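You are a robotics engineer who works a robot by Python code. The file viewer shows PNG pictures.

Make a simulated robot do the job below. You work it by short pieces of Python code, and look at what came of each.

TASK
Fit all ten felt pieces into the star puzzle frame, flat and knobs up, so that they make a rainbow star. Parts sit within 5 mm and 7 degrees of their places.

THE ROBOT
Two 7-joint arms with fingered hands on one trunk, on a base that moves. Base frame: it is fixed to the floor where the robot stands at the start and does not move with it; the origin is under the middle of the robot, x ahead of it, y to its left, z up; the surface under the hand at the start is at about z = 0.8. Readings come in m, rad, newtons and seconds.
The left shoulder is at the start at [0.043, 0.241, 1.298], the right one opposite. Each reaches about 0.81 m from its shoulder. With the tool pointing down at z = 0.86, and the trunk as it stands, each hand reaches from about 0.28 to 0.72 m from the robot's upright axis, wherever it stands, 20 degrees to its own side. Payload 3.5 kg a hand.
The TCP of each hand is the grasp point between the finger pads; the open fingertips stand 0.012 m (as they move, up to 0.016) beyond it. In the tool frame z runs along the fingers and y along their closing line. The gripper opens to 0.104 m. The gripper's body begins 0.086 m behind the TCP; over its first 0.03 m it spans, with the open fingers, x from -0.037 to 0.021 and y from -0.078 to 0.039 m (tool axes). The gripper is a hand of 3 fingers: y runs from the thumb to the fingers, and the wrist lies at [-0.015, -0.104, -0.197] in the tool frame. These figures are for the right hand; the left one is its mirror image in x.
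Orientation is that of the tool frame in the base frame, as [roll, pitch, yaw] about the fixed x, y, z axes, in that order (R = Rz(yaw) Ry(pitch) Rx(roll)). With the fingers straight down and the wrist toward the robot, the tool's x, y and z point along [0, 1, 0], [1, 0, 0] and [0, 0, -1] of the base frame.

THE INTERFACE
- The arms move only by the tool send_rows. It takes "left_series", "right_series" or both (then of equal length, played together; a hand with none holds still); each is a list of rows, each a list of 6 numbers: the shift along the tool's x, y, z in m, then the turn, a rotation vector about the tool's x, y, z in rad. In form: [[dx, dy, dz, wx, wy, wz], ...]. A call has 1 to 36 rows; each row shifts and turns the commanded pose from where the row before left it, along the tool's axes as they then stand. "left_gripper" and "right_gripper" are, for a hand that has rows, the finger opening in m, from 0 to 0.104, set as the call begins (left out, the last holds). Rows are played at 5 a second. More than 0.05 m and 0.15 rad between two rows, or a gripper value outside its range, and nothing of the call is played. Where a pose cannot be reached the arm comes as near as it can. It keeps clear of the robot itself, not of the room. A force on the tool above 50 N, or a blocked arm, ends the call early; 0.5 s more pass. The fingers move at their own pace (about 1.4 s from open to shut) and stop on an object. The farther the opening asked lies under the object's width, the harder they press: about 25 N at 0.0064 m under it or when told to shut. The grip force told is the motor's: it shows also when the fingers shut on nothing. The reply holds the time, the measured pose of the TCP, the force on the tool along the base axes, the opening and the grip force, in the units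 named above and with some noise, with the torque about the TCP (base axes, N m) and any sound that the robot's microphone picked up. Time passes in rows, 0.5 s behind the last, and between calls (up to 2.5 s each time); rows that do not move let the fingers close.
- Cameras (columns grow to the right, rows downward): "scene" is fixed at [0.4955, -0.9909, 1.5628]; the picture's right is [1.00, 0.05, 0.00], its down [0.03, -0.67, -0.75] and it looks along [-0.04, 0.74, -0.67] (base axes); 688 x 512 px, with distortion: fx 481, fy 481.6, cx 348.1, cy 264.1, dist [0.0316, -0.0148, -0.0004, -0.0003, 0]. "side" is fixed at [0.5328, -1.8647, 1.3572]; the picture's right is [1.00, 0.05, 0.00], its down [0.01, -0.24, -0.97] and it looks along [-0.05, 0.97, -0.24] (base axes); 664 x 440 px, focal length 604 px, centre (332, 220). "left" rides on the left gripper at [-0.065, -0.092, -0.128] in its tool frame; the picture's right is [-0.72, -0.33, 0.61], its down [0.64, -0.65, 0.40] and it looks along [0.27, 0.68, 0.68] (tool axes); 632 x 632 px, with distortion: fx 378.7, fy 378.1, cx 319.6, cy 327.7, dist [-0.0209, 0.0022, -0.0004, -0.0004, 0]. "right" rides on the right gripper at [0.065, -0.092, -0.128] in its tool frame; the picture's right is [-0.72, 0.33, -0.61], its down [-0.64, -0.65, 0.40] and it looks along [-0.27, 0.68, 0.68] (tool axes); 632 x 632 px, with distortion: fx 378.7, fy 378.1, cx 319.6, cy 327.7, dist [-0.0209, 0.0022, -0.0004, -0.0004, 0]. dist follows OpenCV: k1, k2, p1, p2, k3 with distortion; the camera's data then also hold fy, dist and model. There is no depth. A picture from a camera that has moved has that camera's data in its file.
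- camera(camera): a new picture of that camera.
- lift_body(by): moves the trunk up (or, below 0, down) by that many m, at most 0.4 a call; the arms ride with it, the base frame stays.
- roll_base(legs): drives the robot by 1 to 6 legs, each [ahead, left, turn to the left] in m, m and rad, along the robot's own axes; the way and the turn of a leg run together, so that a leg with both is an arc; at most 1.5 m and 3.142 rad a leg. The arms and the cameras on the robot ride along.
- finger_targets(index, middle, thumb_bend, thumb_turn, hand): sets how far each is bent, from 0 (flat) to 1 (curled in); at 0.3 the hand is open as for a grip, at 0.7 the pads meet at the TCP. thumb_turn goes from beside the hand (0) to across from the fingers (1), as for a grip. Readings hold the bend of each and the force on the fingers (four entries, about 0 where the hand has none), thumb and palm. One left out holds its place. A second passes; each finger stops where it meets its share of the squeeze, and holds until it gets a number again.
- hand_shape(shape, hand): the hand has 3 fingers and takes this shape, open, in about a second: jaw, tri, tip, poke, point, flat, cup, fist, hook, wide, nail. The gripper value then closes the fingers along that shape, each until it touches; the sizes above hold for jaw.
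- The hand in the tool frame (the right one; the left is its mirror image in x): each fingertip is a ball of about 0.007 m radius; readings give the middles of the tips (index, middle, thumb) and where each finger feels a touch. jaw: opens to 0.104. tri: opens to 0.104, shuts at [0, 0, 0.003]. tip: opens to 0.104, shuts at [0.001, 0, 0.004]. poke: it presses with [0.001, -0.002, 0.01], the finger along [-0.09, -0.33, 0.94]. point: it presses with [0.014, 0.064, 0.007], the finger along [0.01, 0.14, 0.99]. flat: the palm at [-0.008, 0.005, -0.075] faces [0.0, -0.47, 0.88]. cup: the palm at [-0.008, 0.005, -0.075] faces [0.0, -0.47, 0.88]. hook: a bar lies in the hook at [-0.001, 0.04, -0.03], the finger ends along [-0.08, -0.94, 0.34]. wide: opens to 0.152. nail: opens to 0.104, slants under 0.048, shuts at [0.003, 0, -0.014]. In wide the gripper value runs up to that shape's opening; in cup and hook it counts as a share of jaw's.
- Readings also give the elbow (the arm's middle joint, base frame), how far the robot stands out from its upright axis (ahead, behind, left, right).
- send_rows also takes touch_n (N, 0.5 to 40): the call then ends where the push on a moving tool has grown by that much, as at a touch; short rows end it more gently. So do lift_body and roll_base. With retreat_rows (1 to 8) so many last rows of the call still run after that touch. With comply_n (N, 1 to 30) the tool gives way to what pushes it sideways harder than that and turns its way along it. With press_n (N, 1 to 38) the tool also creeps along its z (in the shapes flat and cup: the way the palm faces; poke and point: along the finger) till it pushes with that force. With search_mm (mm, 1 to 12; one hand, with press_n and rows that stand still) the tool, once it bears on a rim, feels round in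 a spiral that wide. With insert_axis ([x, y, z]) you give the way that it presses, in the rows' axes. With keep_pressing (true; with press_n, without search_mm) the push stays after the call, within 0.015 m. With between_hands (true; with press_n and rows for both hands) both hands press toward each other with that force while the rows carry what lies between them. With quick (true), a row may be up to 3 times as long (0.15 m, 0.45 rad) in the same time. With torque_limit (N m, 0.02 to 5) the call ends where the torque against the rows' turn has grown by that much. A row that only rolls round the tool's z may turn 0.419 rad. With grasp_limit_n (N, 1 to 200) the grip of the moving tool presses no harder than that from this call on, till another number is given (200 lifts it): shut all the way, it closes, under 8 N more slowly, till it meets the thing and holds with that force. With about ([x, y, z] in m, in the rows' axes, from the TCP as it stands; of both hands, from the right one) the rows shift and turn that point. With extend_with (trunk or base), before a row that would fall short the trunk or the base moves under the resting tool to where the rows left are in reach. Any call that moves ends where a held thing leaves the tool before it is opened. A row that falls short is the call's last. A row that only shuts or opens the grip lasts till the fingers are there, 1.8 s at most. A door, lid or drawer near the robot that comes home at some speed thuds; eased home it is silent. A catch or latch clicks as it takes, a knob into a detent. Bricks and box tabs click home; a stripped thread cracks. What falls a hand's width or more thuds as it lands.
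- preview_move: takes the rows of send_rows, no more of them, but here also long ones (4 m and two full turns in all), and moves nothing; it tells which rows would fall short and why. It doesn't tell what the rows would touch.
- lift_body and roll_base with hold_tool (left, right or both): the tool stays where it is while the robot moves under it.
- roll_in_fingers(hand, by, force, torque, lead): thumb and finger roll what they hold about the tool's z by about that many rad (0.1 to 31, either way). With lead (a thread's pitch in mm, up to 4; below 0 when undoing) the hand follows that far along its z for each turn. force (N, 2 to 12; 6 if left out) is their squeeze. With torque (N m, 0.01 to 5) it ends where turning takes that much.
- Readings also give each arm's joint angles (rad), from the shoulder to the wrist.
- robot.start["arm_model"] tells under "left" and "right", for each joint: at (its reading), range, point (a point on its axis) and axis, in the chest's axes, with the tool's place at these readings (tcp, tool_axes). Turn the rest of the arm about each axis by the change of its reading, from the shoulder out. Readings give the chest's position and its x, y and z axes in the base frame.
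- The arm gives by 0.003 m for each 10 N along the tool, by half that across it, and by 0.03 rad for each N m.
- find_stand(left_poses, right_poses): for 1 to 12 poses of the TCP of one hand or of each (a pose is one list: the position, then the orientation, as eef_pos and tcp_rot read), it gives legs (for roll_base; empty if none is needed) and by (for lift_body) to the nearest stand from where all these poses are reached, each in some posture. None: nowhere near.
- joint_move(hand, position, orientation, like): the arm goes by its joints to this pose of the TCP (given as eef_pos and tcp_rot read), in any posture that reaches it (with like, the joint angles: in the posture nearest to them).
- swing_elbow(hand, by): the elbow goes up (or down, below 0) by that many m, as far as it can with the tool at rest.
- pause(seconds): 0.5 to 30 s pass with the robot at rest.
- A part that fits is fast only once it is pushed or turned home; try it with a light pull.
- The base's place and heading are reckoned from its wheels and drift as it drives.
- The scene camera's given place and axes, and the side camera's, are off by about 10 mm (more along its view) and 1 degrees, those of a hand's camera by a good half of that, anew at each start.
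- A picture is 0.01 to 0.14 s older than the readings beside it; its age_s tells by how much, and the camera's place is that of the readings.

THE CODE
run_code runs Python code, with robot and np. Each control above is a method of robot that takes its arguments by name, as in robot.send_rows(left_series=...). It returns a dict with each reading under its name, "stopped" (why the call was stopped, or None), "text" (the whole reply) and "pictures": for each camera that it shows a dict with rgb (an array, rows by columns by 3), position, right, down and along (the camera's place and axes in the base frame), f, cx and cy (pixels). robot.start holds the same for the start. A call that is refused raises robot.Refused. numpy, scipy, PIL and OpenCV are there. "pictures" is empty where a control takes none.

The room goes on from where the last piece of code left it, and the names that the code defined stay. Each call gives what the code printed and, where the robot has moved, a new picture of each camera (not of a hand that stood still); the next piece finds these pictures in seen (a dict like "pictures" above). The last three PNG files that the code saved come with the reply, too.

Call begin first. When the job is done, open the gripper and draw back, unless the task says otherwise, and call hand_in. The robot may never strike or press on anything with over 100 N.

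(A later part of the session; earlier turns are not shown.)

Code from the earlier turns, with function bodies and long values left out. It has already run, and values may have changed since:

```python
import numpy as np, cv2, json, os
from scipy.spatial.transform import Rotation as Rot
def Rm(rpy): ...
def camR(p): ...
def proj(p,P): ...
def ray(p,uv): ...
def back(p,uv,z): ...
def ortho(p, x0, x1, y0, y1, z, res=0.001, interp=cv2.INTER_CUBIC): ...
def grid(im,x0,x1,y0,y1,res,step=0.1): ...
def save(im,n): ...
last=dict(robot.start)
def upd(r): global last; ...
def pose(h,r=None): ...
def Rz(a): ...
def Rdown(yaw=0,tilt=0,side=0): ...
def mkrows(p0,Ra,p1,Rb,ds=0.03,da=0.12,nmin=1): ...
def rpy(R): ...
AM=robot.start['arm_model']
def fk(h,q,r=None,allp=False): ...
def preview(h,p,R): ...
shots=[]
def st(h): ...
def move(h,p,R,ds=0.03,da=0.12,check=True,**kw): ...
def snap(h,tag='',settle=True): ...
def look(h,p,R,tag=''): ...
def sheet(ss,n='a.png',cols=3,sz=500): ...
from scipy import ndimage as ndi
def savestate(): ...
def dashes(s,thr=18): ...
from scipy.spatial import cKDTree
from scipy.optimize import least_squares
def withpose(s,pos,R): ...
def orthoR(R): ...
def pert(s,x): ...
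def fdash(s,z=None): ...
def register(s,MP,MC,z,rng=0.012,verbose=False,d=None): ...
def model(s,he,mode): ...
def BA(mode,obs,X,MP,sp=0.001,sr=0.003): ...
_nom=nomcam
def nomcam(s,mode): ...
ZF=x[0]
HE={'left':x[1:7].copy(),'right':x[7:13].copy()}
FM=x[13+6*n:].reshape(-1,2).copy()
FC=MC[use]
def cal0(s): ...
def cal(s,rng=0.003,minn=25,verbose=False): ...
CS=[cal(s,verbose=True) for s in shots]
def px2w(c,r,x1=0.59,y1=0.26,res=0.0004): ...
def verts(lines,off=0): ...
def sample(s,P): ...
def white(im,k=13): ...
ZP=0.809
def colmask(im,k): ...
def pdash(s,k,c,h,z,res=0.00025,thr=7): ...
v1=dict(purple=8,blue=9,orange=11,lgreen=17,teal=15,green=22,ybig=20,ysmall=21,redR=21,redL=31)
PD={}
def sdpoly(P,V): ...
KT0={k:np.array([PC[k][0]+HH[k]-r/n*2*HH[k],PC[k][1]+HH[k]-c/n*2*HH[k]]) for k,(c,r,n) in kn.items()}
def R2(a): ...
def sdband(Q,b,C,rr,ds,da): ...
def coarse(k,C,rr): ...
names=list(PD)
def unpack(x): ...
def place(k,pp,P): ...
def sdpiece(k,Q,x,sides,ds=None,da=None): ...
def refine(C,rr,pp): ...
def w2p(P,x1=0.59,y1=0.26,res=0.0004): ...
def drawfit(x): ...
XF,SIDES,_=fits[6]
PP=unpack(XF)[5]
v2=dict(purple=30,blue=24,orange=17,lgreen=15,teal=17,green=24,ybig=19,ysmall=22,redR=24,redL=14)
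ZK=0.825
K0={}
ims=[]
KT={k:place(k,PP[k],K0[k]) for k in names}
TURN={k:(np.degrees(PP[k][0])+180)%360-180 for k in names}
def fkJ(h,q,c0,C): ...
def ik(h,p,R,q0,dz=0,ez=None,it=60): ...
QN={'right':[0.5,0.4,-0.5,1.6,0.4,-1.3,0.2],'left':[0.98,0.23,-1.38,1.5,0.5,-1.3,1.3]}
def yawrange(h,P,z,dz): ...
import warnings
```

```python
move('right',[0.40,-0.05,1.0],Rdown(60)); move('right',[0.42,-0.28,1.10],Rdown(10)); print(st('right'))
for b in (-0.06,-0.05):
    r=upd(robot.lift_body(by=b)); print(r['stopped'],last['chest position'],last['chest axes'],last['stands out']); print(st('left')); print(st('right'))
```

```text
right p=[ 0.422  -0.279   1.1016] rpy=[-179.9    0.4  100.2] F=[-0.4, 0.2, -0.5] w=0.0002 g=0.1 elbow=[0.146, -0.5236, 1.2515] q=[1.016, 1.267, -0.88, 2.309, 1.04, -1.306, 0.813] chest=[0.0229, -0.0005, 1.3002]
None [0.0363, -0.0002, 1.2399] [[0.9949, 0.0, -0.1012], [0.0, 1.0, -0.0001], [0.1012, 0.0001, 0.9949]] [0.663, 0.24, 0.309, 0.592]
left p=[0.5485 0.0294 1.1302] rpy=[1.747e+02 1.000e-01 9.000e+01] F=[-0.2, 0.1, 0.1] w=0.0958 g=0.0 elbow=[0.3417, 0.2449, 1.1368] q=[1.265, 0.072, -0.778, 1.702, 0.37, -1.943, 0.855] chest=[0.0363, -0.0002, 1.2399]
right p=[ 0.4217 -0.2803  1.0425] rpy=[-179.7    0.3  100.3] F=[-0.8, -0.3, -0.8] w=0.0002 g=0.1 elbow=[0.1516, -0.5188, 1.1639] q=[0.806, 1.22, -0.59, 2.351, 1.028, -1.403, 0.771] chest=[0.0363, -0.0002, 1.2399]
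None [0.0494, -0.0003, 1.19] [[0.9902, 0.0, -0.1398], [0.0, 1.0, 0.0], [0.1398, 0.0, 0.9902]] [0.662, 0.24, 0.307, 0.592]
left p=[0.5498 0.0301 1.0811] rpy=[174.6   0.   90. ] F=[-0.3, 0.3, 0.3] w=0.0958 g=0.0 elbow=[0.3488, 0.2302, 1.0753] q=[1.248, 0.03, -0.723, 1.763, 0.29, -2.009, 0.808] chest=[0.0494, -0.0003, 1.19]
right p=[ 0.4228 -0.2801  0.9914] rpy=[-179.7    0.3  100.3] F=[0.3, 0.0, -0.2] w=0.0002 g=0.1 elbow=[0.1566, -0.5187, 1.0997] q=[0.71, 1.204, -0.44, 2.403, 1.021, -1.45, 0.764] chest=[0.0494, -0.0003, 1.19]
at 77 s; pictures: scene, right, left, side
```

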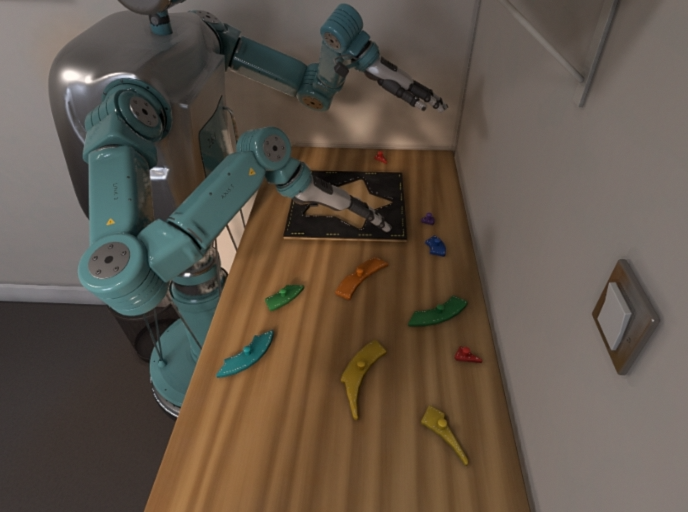

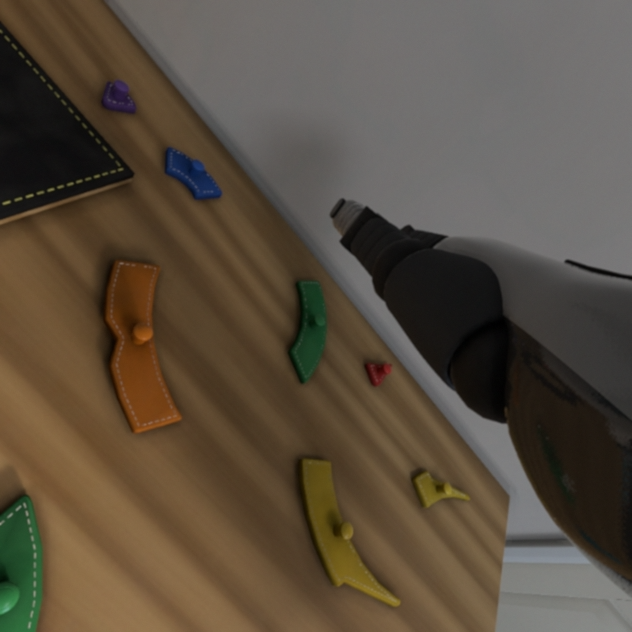

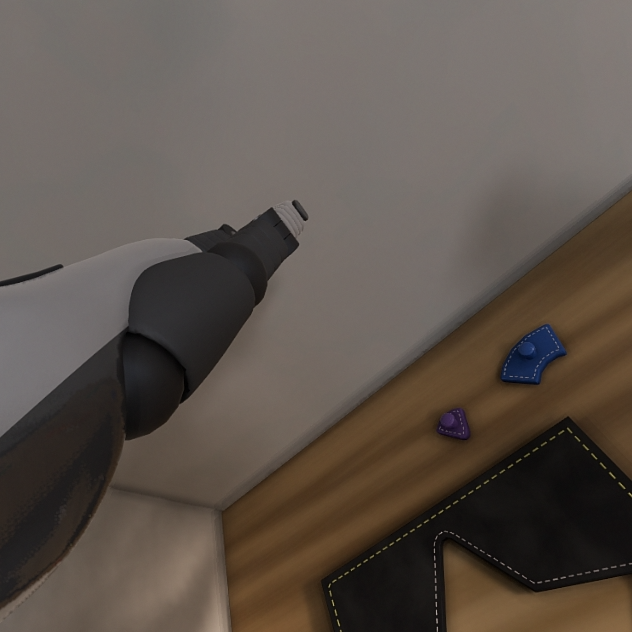

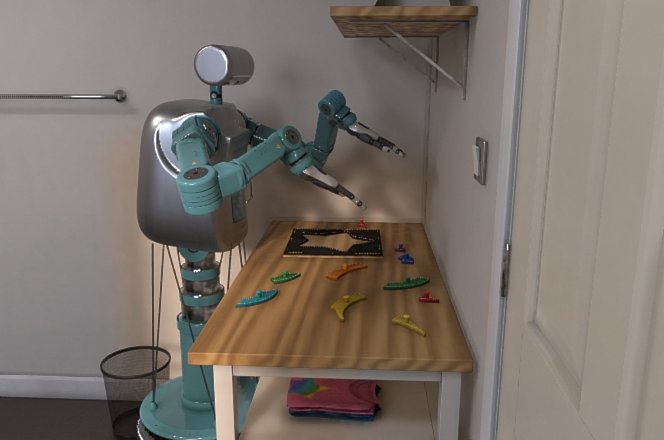

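```python
r=upd(robot.roll_base(legs=[[0,-0.18,0]])); print(r['stopped'],last['robot x, y, heading'],last['chest position']); print(st('left')); print(st('right'))
n0=len(shots)
L=[]
L.append(look('left',[0.48,-0.04,1.0],Rdown(10,0)))
L.append(look('left',[0.42,0.03,0.92],Rdown(15,10)))
L.append(look('left',[0.44,0.10,0.90],Rdown(-20,10)))
L.append(look('left',[0.44,0.06,0.89],Rdown(45,10)))
for s in L:
    c=cal0(s); score,xx,dd,j,Q,d=register(c,FM,FC,ZF,0.012); print(len(d),(dd<0.001).sum(),(xx*1000).round(1))
sheet(L,cols=2)
```

```text
None [0.0009, -0.1847, 0.001] [0.0488, -0.1867, 1.1897]
left p=[ 0.5494 -0.1528  1.08  ] rpy=[174.8  -0.2  90.2] F=[0.8, -0.2, 0.8] w=0.0958 g=0.0 elbow=[0.3499, 0.0468, 1.0729] q=[1.248, 0.03, -0.724, 1.759, 0.29, -2.009, 0.806] chest=[0.0488, -0.1867, 1.1897]
right p=[ 0.4229 -0.4649  0.9909] rpy=[-179.5    0.3  100.5] F=[0.3, -1.0, 0.0] w=0.0002 g=0.0 elbow=[0.1561, -0.704, 1.0992] q=[0.712, 1.204, -0.44, 2.403, 1.023, -1.452, 0.764] chest=[0.0488, -0.1867, 1.1897]
35 left p=[ 0.4777 -0.04    0.9993] rpy=[179.9   0.  100. ] F=[-1.0, -1.3, -0.2] w=0.0958 g=0.1 elbow=[0.3092, 0.2045, 1.0818] q=[1.239, 0.592, -1.009, 2.18, 0.688, -1.944, 1.318] chest=[0.0507, -0.1871, 1.1905]
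    cam in tool [-0.0653 -0.0915 -0.1285]
36 left p=[0.4193 0.0304 0.9213] rpy=[-1.698e+02 -1.000e-01  1.052e+02] F=[-0.6, -0.6, 0.4] w=0.0958 g=0.1 elbow=[0.2429, 0.2799, 1.0823] q=[1.112, 0.92, -1.103, 2.309, 0.812, -1.742, 1.442] chest=[0.0494, -0.1868, 1.1898]
    cam in tool [-0.0653 -0.0917 -0.1279]
37 left p=[0.4416 0.0985 0.8999] rpy=[-1.70e+02 -1.00e-01  6.97e+01] F=[0.3, 0.2, 0.2] w=0.0958 g=0.0 elbow=[0.1811, 0.3288, 1.1203] q=[1.051, 1.21, -1.07, 2.126, 1.077, -1.171, 0.55] chest=[0.0494, -0.1868, 1.1898]
    cam in tool [-0.0636 -0.0915 -0.13  ]
38 left p=[0.4403 0.0613 0.8904] rpy=[-170.     0.3  135. ] F=[-0.5, 0.4, 0.0] w=0.0958 g=0.1 elbow=[0.2481, 0.2682, 1.065] q=[1.052, 0.86, -1.108, 2.161, 0.726, -1.888, 1.834] chest=[0.05, -0.1866, 1.191]
    cam in tool [-0.0645 -0.0921 -0.1287]
147 135 [ 0.8  2.   0.9  1.6  0.2 -1.8]
193 184 [ 0.9  1.9 -0.1  0.5  0.3 -2. ]
169 165 [ 0.9  1.8  0.4  0.5 -0.5 -0.6]
176 170 [ 0.4  1.4  0.2 -2.  -0.2 -2.8]
at 88 s; pictures: scene, right, left, side, a.png
```

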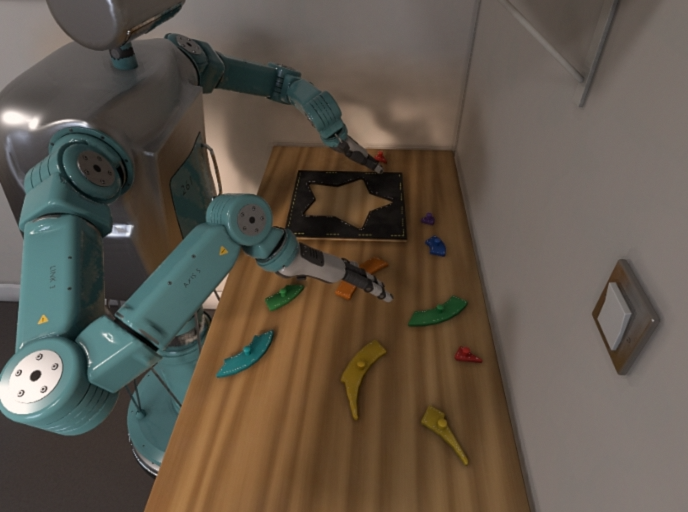

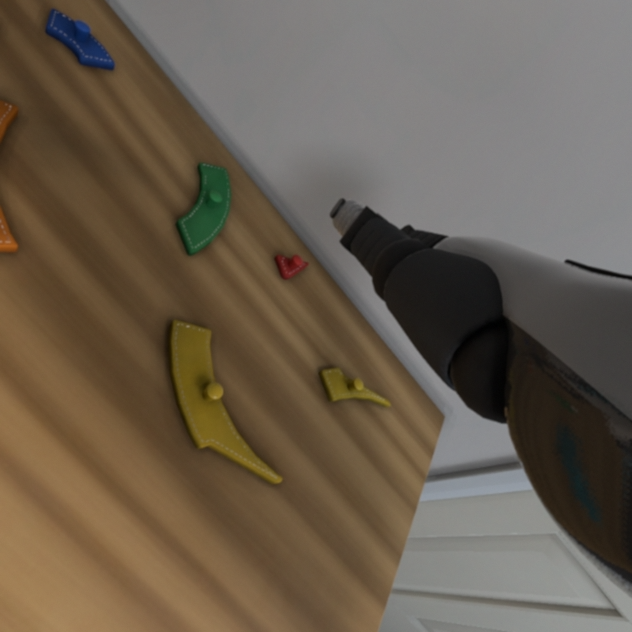

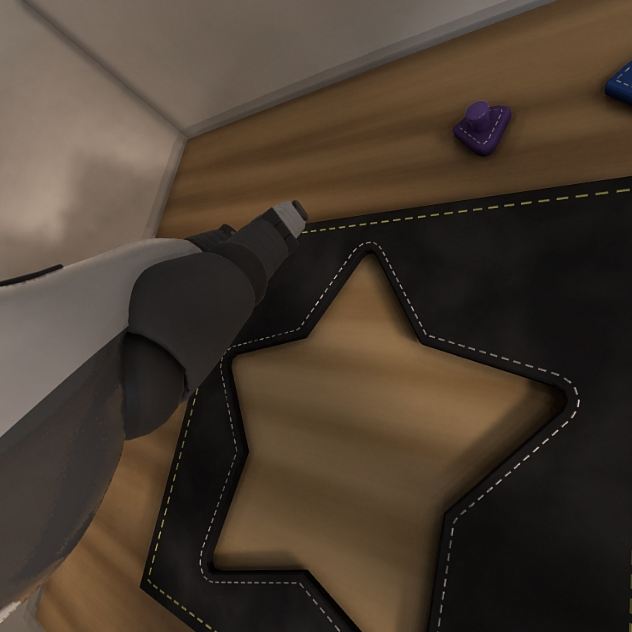

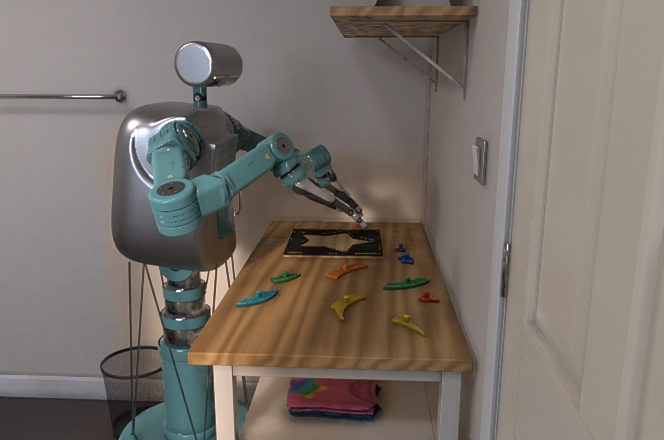

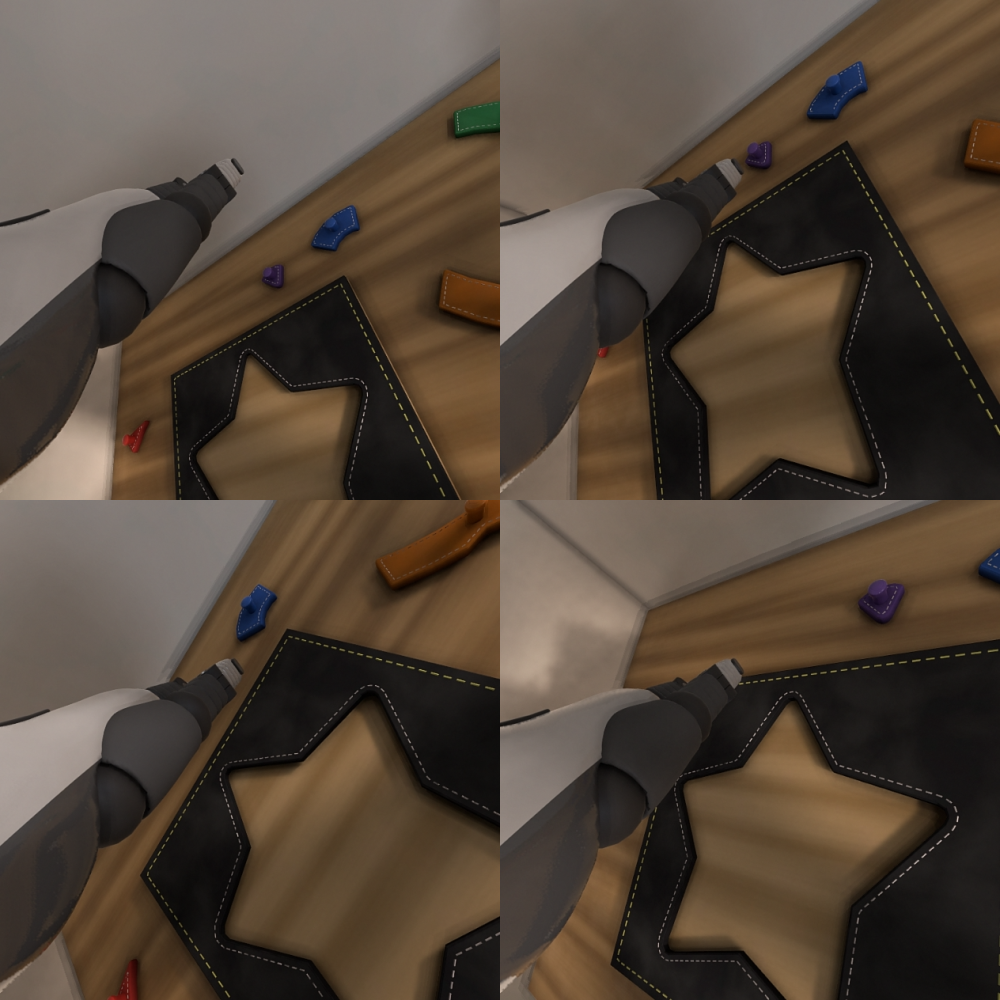

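```python
move('left',[0.44,0.06,0.95],Rdown(30,5))
r=upd(robot.roll_base(legs=[[0,-0.025,0]])); print(r['stopped'],last['robot x, y, heading'],last['chest position'])
n0=len(shots)
L=[]
L.append(look('left',[0.44,0.05,0.92],Rdown(30,5)))
L.append(look('left',[0.42,0.0,0.90],Rdown(0,10)))
L.append(look('left',[0.50,0.03,0.90],Rdown(10,0)))
L.append(look('left',[0.48,0.16,0.92],Rdown(45,5)))
L.append(look('left',[0.50,0.24,0.92],Rdown(45,5)))
DX=[]
for s in L:
    c=cal0(s); score,xx,dd,j,Q,d=register(c,FM,FC,ZF,0.008); print(len(d),(dd<0.001).sum(),(xx*1000).round(1)); DX.append((c['position'],xx))
sheet(L)
```

```text
None [0.0009, -0.2113, 0.011] [0.0498, -0.2089, 1.1911]
39 left p=[0.441  0.0492 0.9212] rpy=[-175.    -0.2  120.1] F=[-0.1, -0.6, -0.7] w=0.0958 g=0.1 elbow=[0.2313, 0.2648, 1.087] q=[1.086, 0.965, -1.093, 2.279, 0.705, -1.805, 1.606] chest=[0.0509, -0.21, 1.1918]
    cam in tool [-0.0639 -0.093  -0.1277]
40 left p=[4.191e-01 3.000e-04 8.985e-01] rpy=[-170.3    0.3   89.7] F=[-0.1, 0.5, -1.0] w=0.0958 g=0.0 elbow=[0.2265, 0.2664, 1.0822] q=[1.059, 0.977, -1.127, 2.297, 0.791, -1.529, 1.185] chest=[0.0509, -0.21, 1.1918]
    cam in tool [-0.0641 -0.0935 -0.1295]
41 left p=[0.5004 0.0303 0.9028] rpy=[-1.798e+02 -1.000e-01  1.000e+02] F=[0.7, -0.2, -0.1] w=0.0958 g=0.0 elbow=[0.2394, 0.2555, 1.0795] q=[1.084, 0.93, -1.131, 2.105, 0.609, -1.468, 1.241] chest=[0.0509, -0.21, 1.1918]
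    cam in tool [-0.0652 -0.0931 -0.1284]
42 left p=[0.4797 0.1573 0.919 ] rpy=[-175.2   -0.2  135.2] F=[0.3, 0.1, 0.1] w=0.0958 g=0.1 elbow=[0.1964, 0.2914, 1.1073] q=[1.056, 1.117, -1.004, 2.037, 0.752, -1.672, 1.557] chest=[0.0494, -0.2096, 1.1912]
    cam in tool [-0.065  -0.0914 -0.1295]
43 left p=[0.4985 0.242  0.9207] rpy=[-175.     0.4  134.9] F=[0.6, -0.2, 0.2] w=0.0958 g=0.1 elbow=[0.172, 0.305, 1.1271] q=[1.025, 1.239, -0.949, 1.84, 0.822, -1.449, 1.344] chest=[0.0494, -0.2097, 1.1912]
    cam in tool [-0.0659 -0.0918 -0.1271]
181 174 [-0.3  1.9  0.4 -1.4  0.2 -1.9]
153 150 [ 0.9  1.8  1.1  0.4 -0.5 -1.1]
134 133 [ 0.4  2.6  0.3  0.4  0.2 -1.7]
106 104 [-0.   2.4  0.6 -1.1  0.4 -1.6]
59 58 [-0.2  2.5  0.2 -3.1 -2.2 -0.8]
at 99 s; pictures: scene, right, left, side, a.png
```

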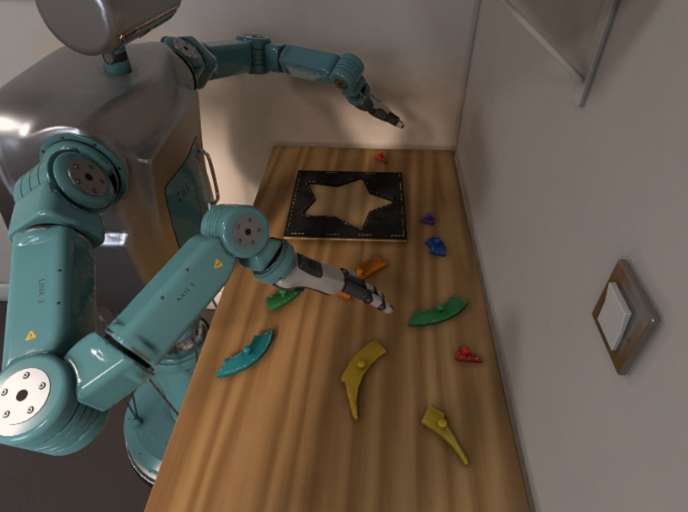

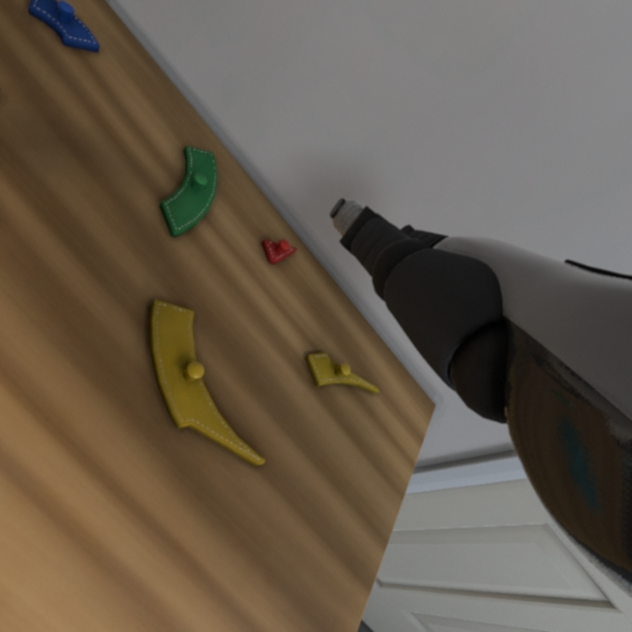

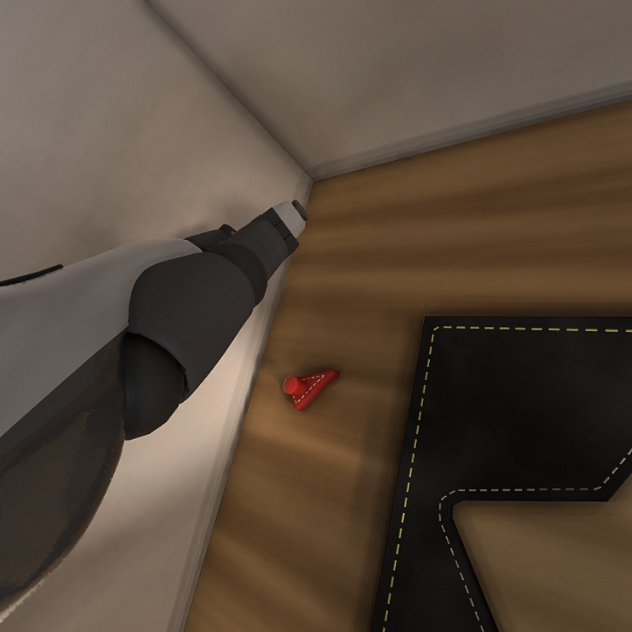

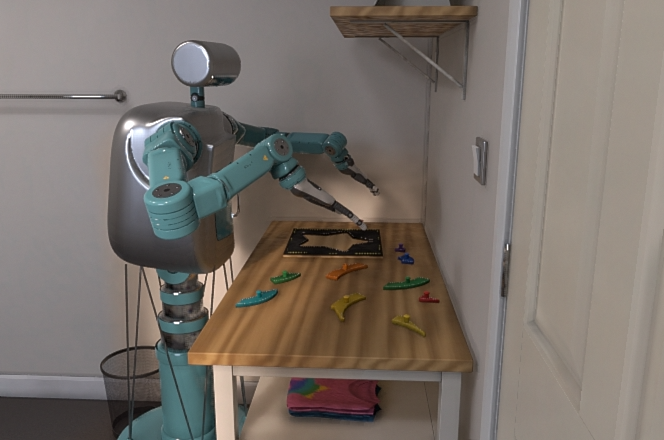

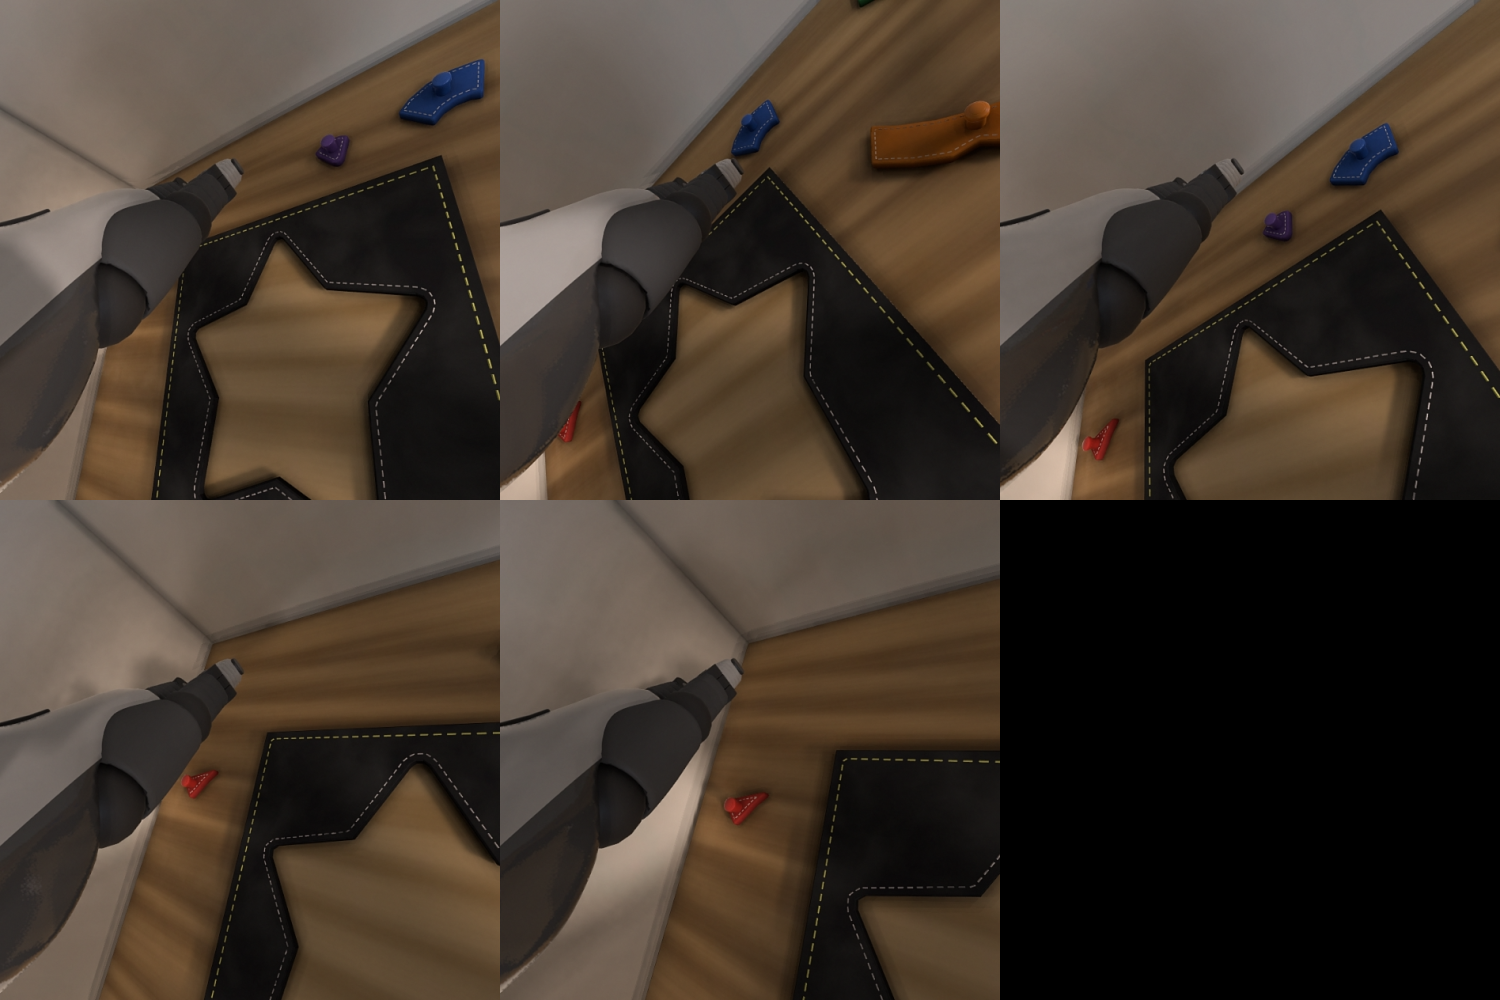

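```python
GA=-0.0015; GC=np.array([0.40,0,0]); GTt=np.array([0.0002,0.0022,0.0005]); GR=Rot.from_rotvec([0,0,GA]).as_matrix()
def tomap(p,R): return GR@(np.asarray(p)-GC)+GC+GTt,GR@R
def toread(p,R): return GR.T@(np.asarray(p)-GC-GTt)+GC,GR.T@R
def cal0(s):
    p,R=model(s,HE[s['hand']],'avg')
    if s['base'][1]<-0.2: p,R=tomap(p,R)
    return withpose(s,p,R)
def mpose(h): return tomap(*pose(h))
def yawof(R): return np.degrees(np.arctan2(R[1,1],R[0,1]))
def mv(h,p,R,**kw): return move(h,*toread(p,R),**kw)
def ms(h):
    p,R=mpose(h); return f"{h} p={(p*1000).round(1)} yaw={yawof(R):.2f} z-axis={R[:2,2].round(3)} F={last[h+'_contact_force']} w={last[h+'_width']} g={last[h+'_grasp_force']} el={np.round(last[h+'_elbow'],2)} q={np.round(last[h+'_joint angles'],2)}"
def grip(h,w,n=1,**kw):
    return upd(robot.send_rows(**{h+'_series':[[0]*6]*n,h+'_gripper':w},**kw))
mv('left',[0.46,0.05,0.93],Rdown(15)); mv('left',[0.476,-0.188,0.90],Rdown(-10)); print(ms('left'))
L=[snap('left')]
for sh in ('tri','jaw','tip'):
    upd(robot.hand_shape(shape=sh,hand='left'))
    for w in (0.03,0.012):
        grip('left',w); print(sh,w,last['left_width'],last['left_fingertips'])
    L.append(snap('left'))
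sheet(L,cols=2,sz=632)
```

```text
left p=[ 476.6 -186.8  905. ] yaw=-9.64 z-axis=[-0.007  0.001] F=[0.3, 0.8, -0.3] w=0.0958 g=0.0 el=[0.32 0.11 1.05] q=[ 1.18  0.36 -1.29  1.96  0.52 -1.61  1.21]
tri 0.03 0.0309 [[-0.0078, 0.0217, 0.0043], [0.0085, 0.0216, 0.004], [0.0003, -0.0216, 0.0027]]
tri 0.012 0.0126 [[-0.0082, 0.0108, 0.0024], [0.0085, 0.0115, 0.003], [-0.0009, -0.0109, 0.0022]]
jaw 0.03 0.0291 [[-0.0063, 0.0224, 0.0047], [0.0113, 0.0222, 0.0043], [0.0004, -0.0234, 0.0032]]
jaw 0.012 0.0125 [[-0.0061, 0.011, 0.0032], [0.01, 0.0107, 0.0026], [-0.0011, -0.0091, 0.0017]]
tip 0.03 0.028 [[0.0007, 0.022, 0.0049], [0.0094, -0.0046, -0.0467], [0.0001, -0.0216, 0.0039]]
tip 0.012 0.0114 [[-0.0016, 0.0048, 0.0003], [0.0094, -0.0034, -0.0501], [-0.0015, -0.0065, 0.0006]]
at 118 s; pictures: scene, left, side, a.png
```

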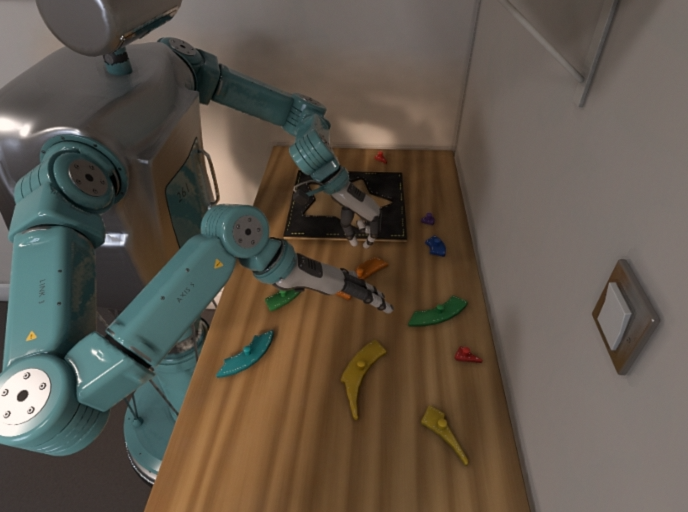

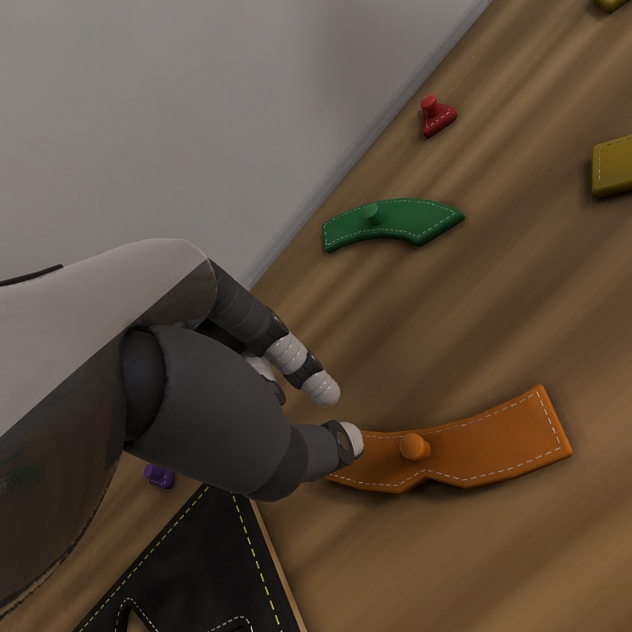

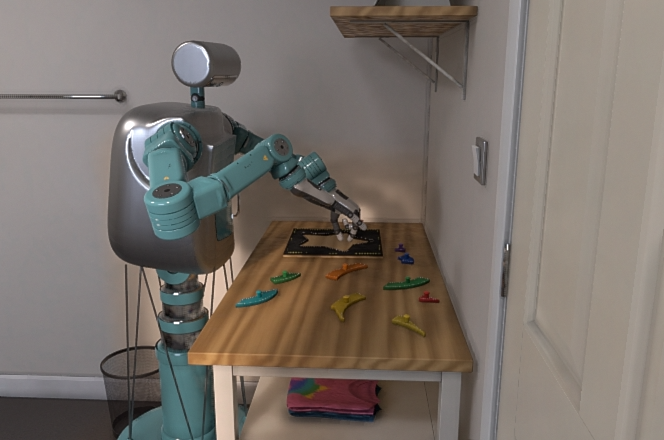

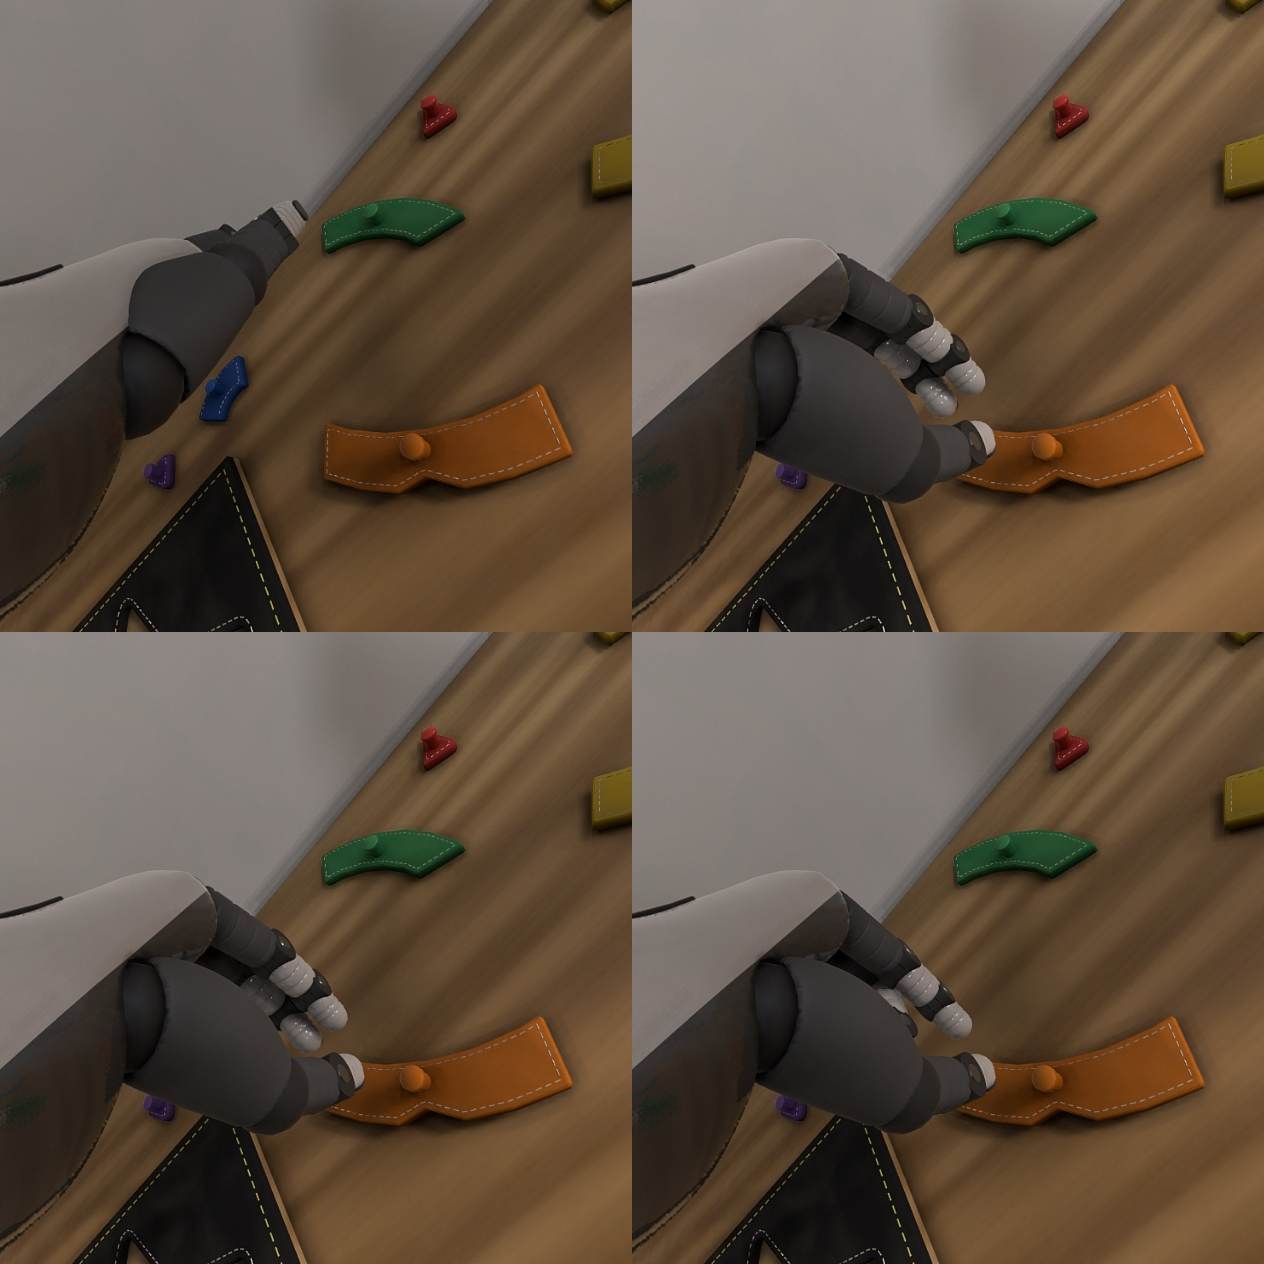

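```python
upd(robot.hand_shape(shape='tri',hand='left')); grip('left',0.028)
TCN={}
for h in('left','right'):
    s0=dict(hand=h,tp=np.zeros(3),tR=np.eye(3)); p,R=_nom(s0,'eef'); TCN[h]=(p+R@HE[h][:3],R@Rot.from_rotvec(HE[h][3:]).as_matrix())
def toolfromcam(c):
    t,Rc=TCN[c['hand']]; R=camR(c)@Rc.T; return c['position']-R@t,R
def rel(h,d=(0,0,0),w=(0,0,0),n=1,hold=0,**kw):
    p,R=mpose(h); row=[float(v)/n for v in np.r_[R.T@np.array(d,float),R.T@np.array(w,float)]]
    r=upd(robot.send_rows(**{h+'_series':[row]*n+[[0]*6]*hold},**kw))
    if r['stopped']: print('STOPPED',r['stopped'])
    return r
mv('left',[0.44,0.08,0.88],Rdown(20)); mv('left',[0.44,0.08,0.86],Rdown(20))
def vis(h):
    s=snap(h); c=cal(s); p,R=toolfromcam(c); q,Q=mpose(h)
    print('vis',(p*1000).round(2),round(yawof(R),2),R[:2,2].round(4),'| read',(q*1000).round(2),round(yawof(Q),2),Q[:2,2].round(4),c['nfit'])
vis('left'); vis('left')
for d,w in [((0,0,0),0),((.001,0,0),0),((.001,0,0),0),((-.001,0,0),0),((0,.001,0),0),((0,-.001,0),0),((0,-.0005,0),0),((0,0,0),1),((0,0,0),-1),((0,0,-.005),0),((0,0,-.005),0),((0,0,-.005),0)]:
    rel('left',d,(0,0,np.radians(w))); print(d,w,end=' '); vis('left')
```

```text
vis [439.53  79.92 860.89] 19.8 [-0.0021  0.0058] | read [438.42  79.64 860.7 ] 19.86 [0.0005 0.0034] 110
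vis [439.64  79.99 860.98] 19.79 [-0.0019  0.006 ] | read [438.52  79.74 860.8 ] 19.86 [0.0005 0.0034] 110
(0, 0, 0) 0 vis [439.62  79.96 860.95] 19.79 [-0.0019  0.0059] | read [438.52  79.64 860.8 ] 19.86 [0.0005 0.0034] 110
(0.001, 0, 0) 0 vis [440.73  78.99 860.97] 19.79 [-0.0015  0.0062] | read [440.72  78.84 860.9 ] 19.86 [0.0005 0.0034] 108
(0.001, 0, 0) 0 vis [441.75  78.99 861.06] 19.79 [-0.0017  0.006 ] | read [441.52  79.84 862.1 ] 19.86 [0.0005 0.0034] 108
(-0.001, 0, 0) 0 vis [440.66  78.95 861.01] 19.8 [-0.0019  0.006 ] | read [441.12  79.44 860.8 ] 19.86 [0.0005 0.0034] 107
(0, 0.001, 0) 0 vis [440.59  79.98 861.02] 19.8 [-0.0022  0.0058] | read [440.72  79.44 860.1 ] 19.86 [0.0005 0.0034] 109
(0, -0.001, 0) 0 vis [440.72  78.98 861.  ] 19.8 [-0.0017  0.0062] | read [440.12  79.54 861.3 ] 19.75 [-0.0029  0.0032] 108
(0, -0.0005, 0) 0 vis [440.66  78.96 860.97] 19.8 [-0.0018  0.0059] | read [440.12  79.44 861.3 ] 19.75 [-0.0029  0.0032] 108
(0, 0, 0) 1 vis [440.67  78.98 859.97] 20.81 [-0.0028  0.006 ] | read [439.62  79.34 859.7 ] 20.9 [-0.0023  0.0077] 108
(0, 0, 0) -1 vis [440.76  77.92 861.01] 19.78 [-0.0019  0.0061] | read [440.41  78.24 860.1 ] 19.86 [-0.0017  0.0058] 108
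(0, 0, -0.005) 0 vis [440.83  78.06 856.41] 19.79 [-0.0022  0.0063] | read [441.41  78.64 856.5 ] 19.75 [-0.0002  0.0052] 108
(0, 0, -0.005) 0 vis [440.85  78.12 851.  ] 19.79 [-0.002   0.0061] | read [440.41  77.94 851.3 ] 19.75 [-0.0011  0.0049] 109
(0, 0, -0.005) 0 vis [440.94  78.45 845.47] 19.79 [-0.0024  0.0061] | read [440.31  78.14 846.  ] 19.75 [-0.0011  0.0049] 109
at 136 s; pictures: scene, left, side
```

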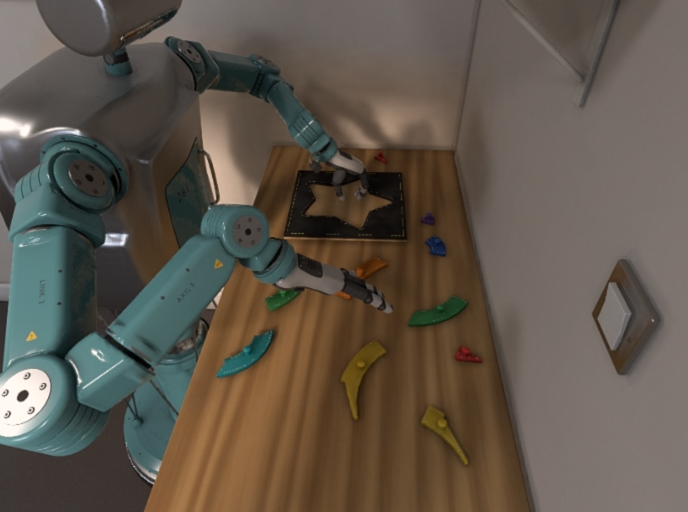

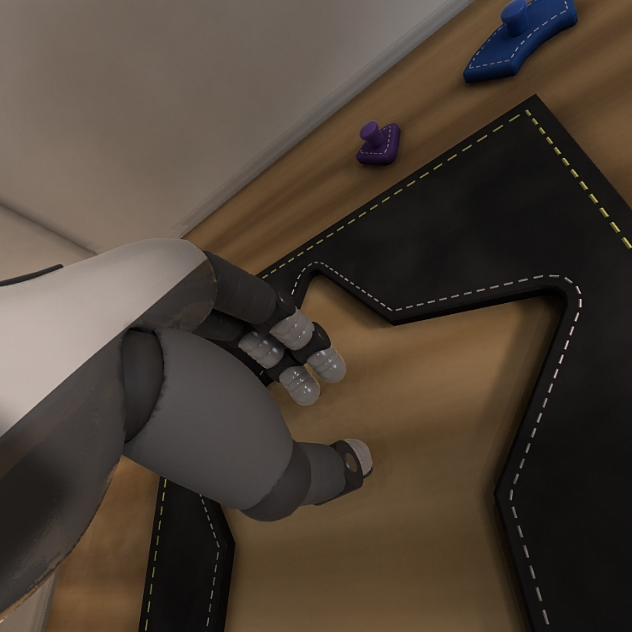

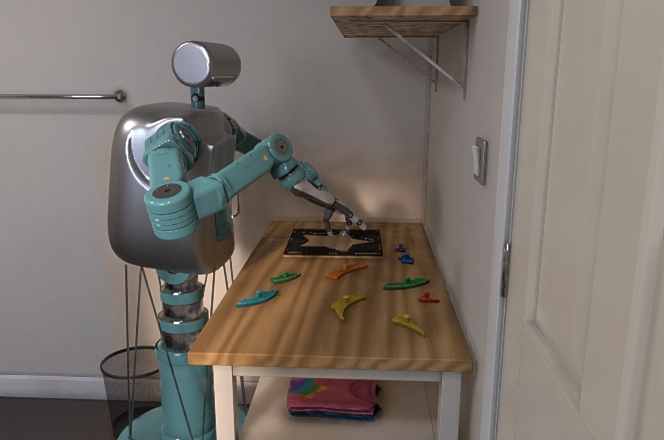

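```python
savestate()
MD={k:PD[k]-K0[k] for k in names}   # dashes about the knob, in the start orientation
def detect(s,k,c,h,z,res=0.00025,thr=6):
    im=ortho(s,c[0]-h,c[0]+h,c[1]-h,c[1]+h,z,res)
    m=colmask(im,k).astype(np.uint8); m=cv2.morphologyEx(m,cv2.MORPH_OPEN,np.ones((3,3),np.uint8)); m=cv2.morphologyEx(m,cv2.MORPH_CLOSE,cv2.getStructuringElement(cv2.MORPH_ELLIPSE,(15,15)))>0
    f=im.astype(np.float32); g=f[...,2] if k[0] in 'yor' else f[...,0] if k!='purple' else f[...,1]
    g=cv2.GaussianBlur(g,(0,0),1.3); th=g-cv2.morphologyEx(g,cv2.MORPH_OPEN,cv2.getStructuringElement(cv2.MORPH_ELLIPSE,(13,13)))
    mi=ndi.binary_erosion(m,iterations=2); th=th*mi
    mx=cv2.dilate(th,cv2.getStructuringElement(cv2.MORPH_ELLIPSE,(13,13))); b=(th>thr)&(th>0.66*mx)
    lab,n=ndi.label(b); out=[]
    for i,sl in enumerate(ndi.find_objects(lab)):
        mm=lab[sl]==i+1
        if mm.sum()<8 or mm.sum()>170: continue
        w=(th[sl]-0.55*mx[sl])*mm; yy,xx=np.mgrid[sl]
        out.append([c[0]+h-((w*yy).sum()/w.sum()+.5)*res,c[1]+h-((w*xx).sum()/w.sum()+.5)*res])
    return np.array(out).reshape(-1,2),im
def ppts(k,x,M=None):
    # x = knob foot xyz, yaw, tilt x, tilt y
    M=MD[k] if M is None else M
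    return np.c_[M@R2(x[3]).T,np.zeros(len(M))]@Rot.from_rotvec([x[4],x[5],0]).as_matrix().T+x[:3]
def locate(s,k,xy,ang,z=None,rng=0.004,arng=6,sz=0.0005,stilt=0.002,show=None,arng_step=None):
    z=ZP if z is None else z; xy=np.asarray(xy,float); M=MD[k]; h=np.linalg.norm(M,axis=1).max()+rng+0.008
    D,im=detect(s,k,xy,h,z)
    if len(D)<4: return None
    uv=proj(s,np.c_[D,np.full(len(D),z)]); tr=cKDTree(D); cands=[]
    g=np.arange(-rng,rng+1e-9,0.0005); T=np.stack(np.meshgrid(g,g),-1).reshape(-1,2)
    da=min(1.5,np.degrees(0.0008/np.linalg.norm(M,axis=1).max()))
    for a in np.radians(ang+np.arange(-arng,arng+1e-6,da)):
        Q=M@R2(a).T+xy; dd,_=tr.query((Q[None]+T[:,None]).reshape(-1,2),distance_upper_bound=0.004)
        sc=np.exp(-(np.minimum(dd,0.01)/0.0009)**2).reshape(len(T),-1).sum(1); j=sc.argmax(); cands.append((sc[j],a,T[j]))
    cands.sort(key=lambda t:-t[0]); best=None
    for sc,a,T in cands[:4]:
        x=np.r_[xy+T,z,a,0,0]
        for thr in (0.0016,0.0013,0.001,0.0008,0.0008):
            Q=back(s,proj(s,ppts(k,x)),z)[:,:2]; dd,j=tr.query(Q); ok=dd<thr
            if ok.sum()<4: break
            f=least_squares(lambda x:np.r_[(proj(s,ppts(k,x)[ok])-uv[j[ok]]).ravel()/0.35,(x[2]-z)/sz,x[4:]/stilt],x,loss='soft_l1',x_scale=[1e-3]*3+[1e-2]*3); x=f.x
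        else:
            Q=back(s,proj(s,ppts(k,x)),z)[:,:2]; dd,j=tr.query(Q); score=np.exp(-(dd/0.0006)**2).sum()
            if best is None or score>best['score']: best=dict(score=score,x=x,n=int((dd<0.0008).sum()),rms=np.sqrt(np.mean(dd[dd<0.0008]**2)),sd=np.sqrt(np.diag(np.linalg.inv(f.jac.T@f.jac))),D=D,uv=uv,Q=Q,nd=len(D))
    if best is not None:
        im=np.clip(im*1.5,0,255).astype(np.uint8)
        for p in best['Q']: cv2.circle(im,(int((xy[1]+h-p[1])/.00025),int((xy[0]+h-p[0])/.00025)),5,(255,255,255),1)
        best['im']=im; best['box']=(xy,h,z)
    return best
def fmt(b):
    if b is None: return 'None'
    x=b['x']; return f"xyz={(x[:3]*1000).round(2)} ang={np.degrees(x[3]):.2f} tilt={np.degrees(x[4:]).round(2)} n={b['n']}/{b['nd']} rms={b['rms']*1000:.2f} sd={(b['sd'][:3]*1000).round(2)},{np.degrees(b['sd'][3:]).round(2)}"
CS=CS+[cal(s) if s['base'][1]<-0.2 else None for s in shots[len(CS):]]
def sdown(k,M): return sdpiece(k,place(k,PP[k],M+K0[k]),XF,SIDES)
for k in names:
    allp=[]; used=[]
    for i,s in enumerate(CS):
        if s is None: continue
        P=np.r_[K0[k],ZP]; v=P-s['position']; u=proj(s,P)
        if np.linalg.norm(v)>0.40 or v@s['along']<0.1 or u.min()<15 or u.max()>617: continue
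        b=locate(s,k,K0[k],0,rng=0.002,arng=2,sz=0.001,stilt=0.002)
        if b is None or b['n']<max(6,0.35*len(MD[k])): continue
        x=b['x']; Q=(back(s,b['uv'],x[2])[:,:2]-x[:2])@R2(x[3]); w=(0.25/np.linalg.norm(v))**4*(2 if s['hand']=='left' else 1)
        Q=Q[np.abs(sdown(k,Q))<0.001]; allp.append(np.c_[Q,np.full(len(Q),w)]); used.append(i)
    A=np.concatenate(allp); from scipy.cluster.hierarchy import fclusterdata
    lab=fclusterdata(A[:,:2],0.001,'distance',method='average'); new=[]
    for l in set(lab):
        a=A[lab==l]
        if len(a)>=2 or cKDTree(MD[k]).query(a[0,:2])[0]<0.0005: new.append(np.r_[np.average(a[:,:2],0,a[:,2]),len(a)])
    new=np.array(new); new=new[np.argsort(-new[:,2])]; keep=[]
    for p in new:
        if all(np.linalg.norm(p[:2]-q)>0.002 for q in keep): keep.append(p[:2])
    print(k,len(MD[k]),'->',len(keep),used); MD[k]=np.array(keep)
PD={k:MD[k]+K0[k] for k in names}
XF,SIDES,cost=refine(XF[:2],XF[2:8],PP); PP=unpack(XF)[5]; print(XF[:14].round(4))
KT={k:place(k,PP[k],K0[k]) for k in names}; TURN={k:(np.degrees(PP[k][0])+180)%360-180 for k in names}
for k in names: print(k,KT[k].round(4),round(TURN[k],2),round(float(np.std(sdown(k,MD[k]))*1000),2))
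save(cv2.resize(drawfit(XF),None,fx=1.4,fy=1.4),'a.png')
```

```text
purple 13 -> 16 [4, 5, 7, 8, 9, 14, 25, 30, 31, 34, 39, 41, 48, 49, 50, 51, 52, 53, 54, 55, 56, 57, 58, 59, 60, 61]
blue 30 -> 34 [2, 3, 4, 5, 6, 7, 8, 9, 11, 24, 25, 39, 40, 41, 44, 48, 49, 50, 51, 52, 53, 54, 55, 56, 57, 58, 59, 60, 61]
orange 69 -> 73 [2, 3, 4, 11, 12, 13, 15, 16, 17, 18, 25, 26, 40, 44, 45, 46, 47]
lgreen 41 -> 42 [1, 15, 16, 17]
teal 59 -> 59 [15, 16, 17]
green 62 -> 63 [7, 9, 19, 20, 22, 23, 24, 44, 45, 46, 47]
ybig 70 -> 72 [15, 19, 20]
ysmall 33 -> 32 [19, 20, 21, 22]
redR 15 -> 18 [19, 20, 21, 22, 23, 24]
redL 14 -> 14 [31, 32, 42, 43]
[ 3.241e-01  1.800e-01  2.850e-02  6.630e-02  1.044e-01  1.424e-01
  1.805e-01  2.187e-01  4.800e-03  4.400e-03 -4.726e-01 -7.000e-04
 -8.835e-01 -1.600e-03]
purple [0.3322 0.1725] -50.64 0.29
blue [0.3585 0.1528] -53.58 0.19
orange [0.4816 0.0638] 179.23 0.22
lgreen [0.4448 0.164 ] 33.48 0.17
teal [0.3871 0.1306] -1.71 0.22
green [0.3855 0.0782] 2.25 0.19
ybig [0.4633 0.112 ] -179.31 0.18
ysmall [0.3924 0.0416] -114.48 0.2
redR [ 0.4683 -0.0019] 81.03 0.16
redL [0.5377 0.103 ] -73.34 0.09
at 136 s; pictures: a.png
```

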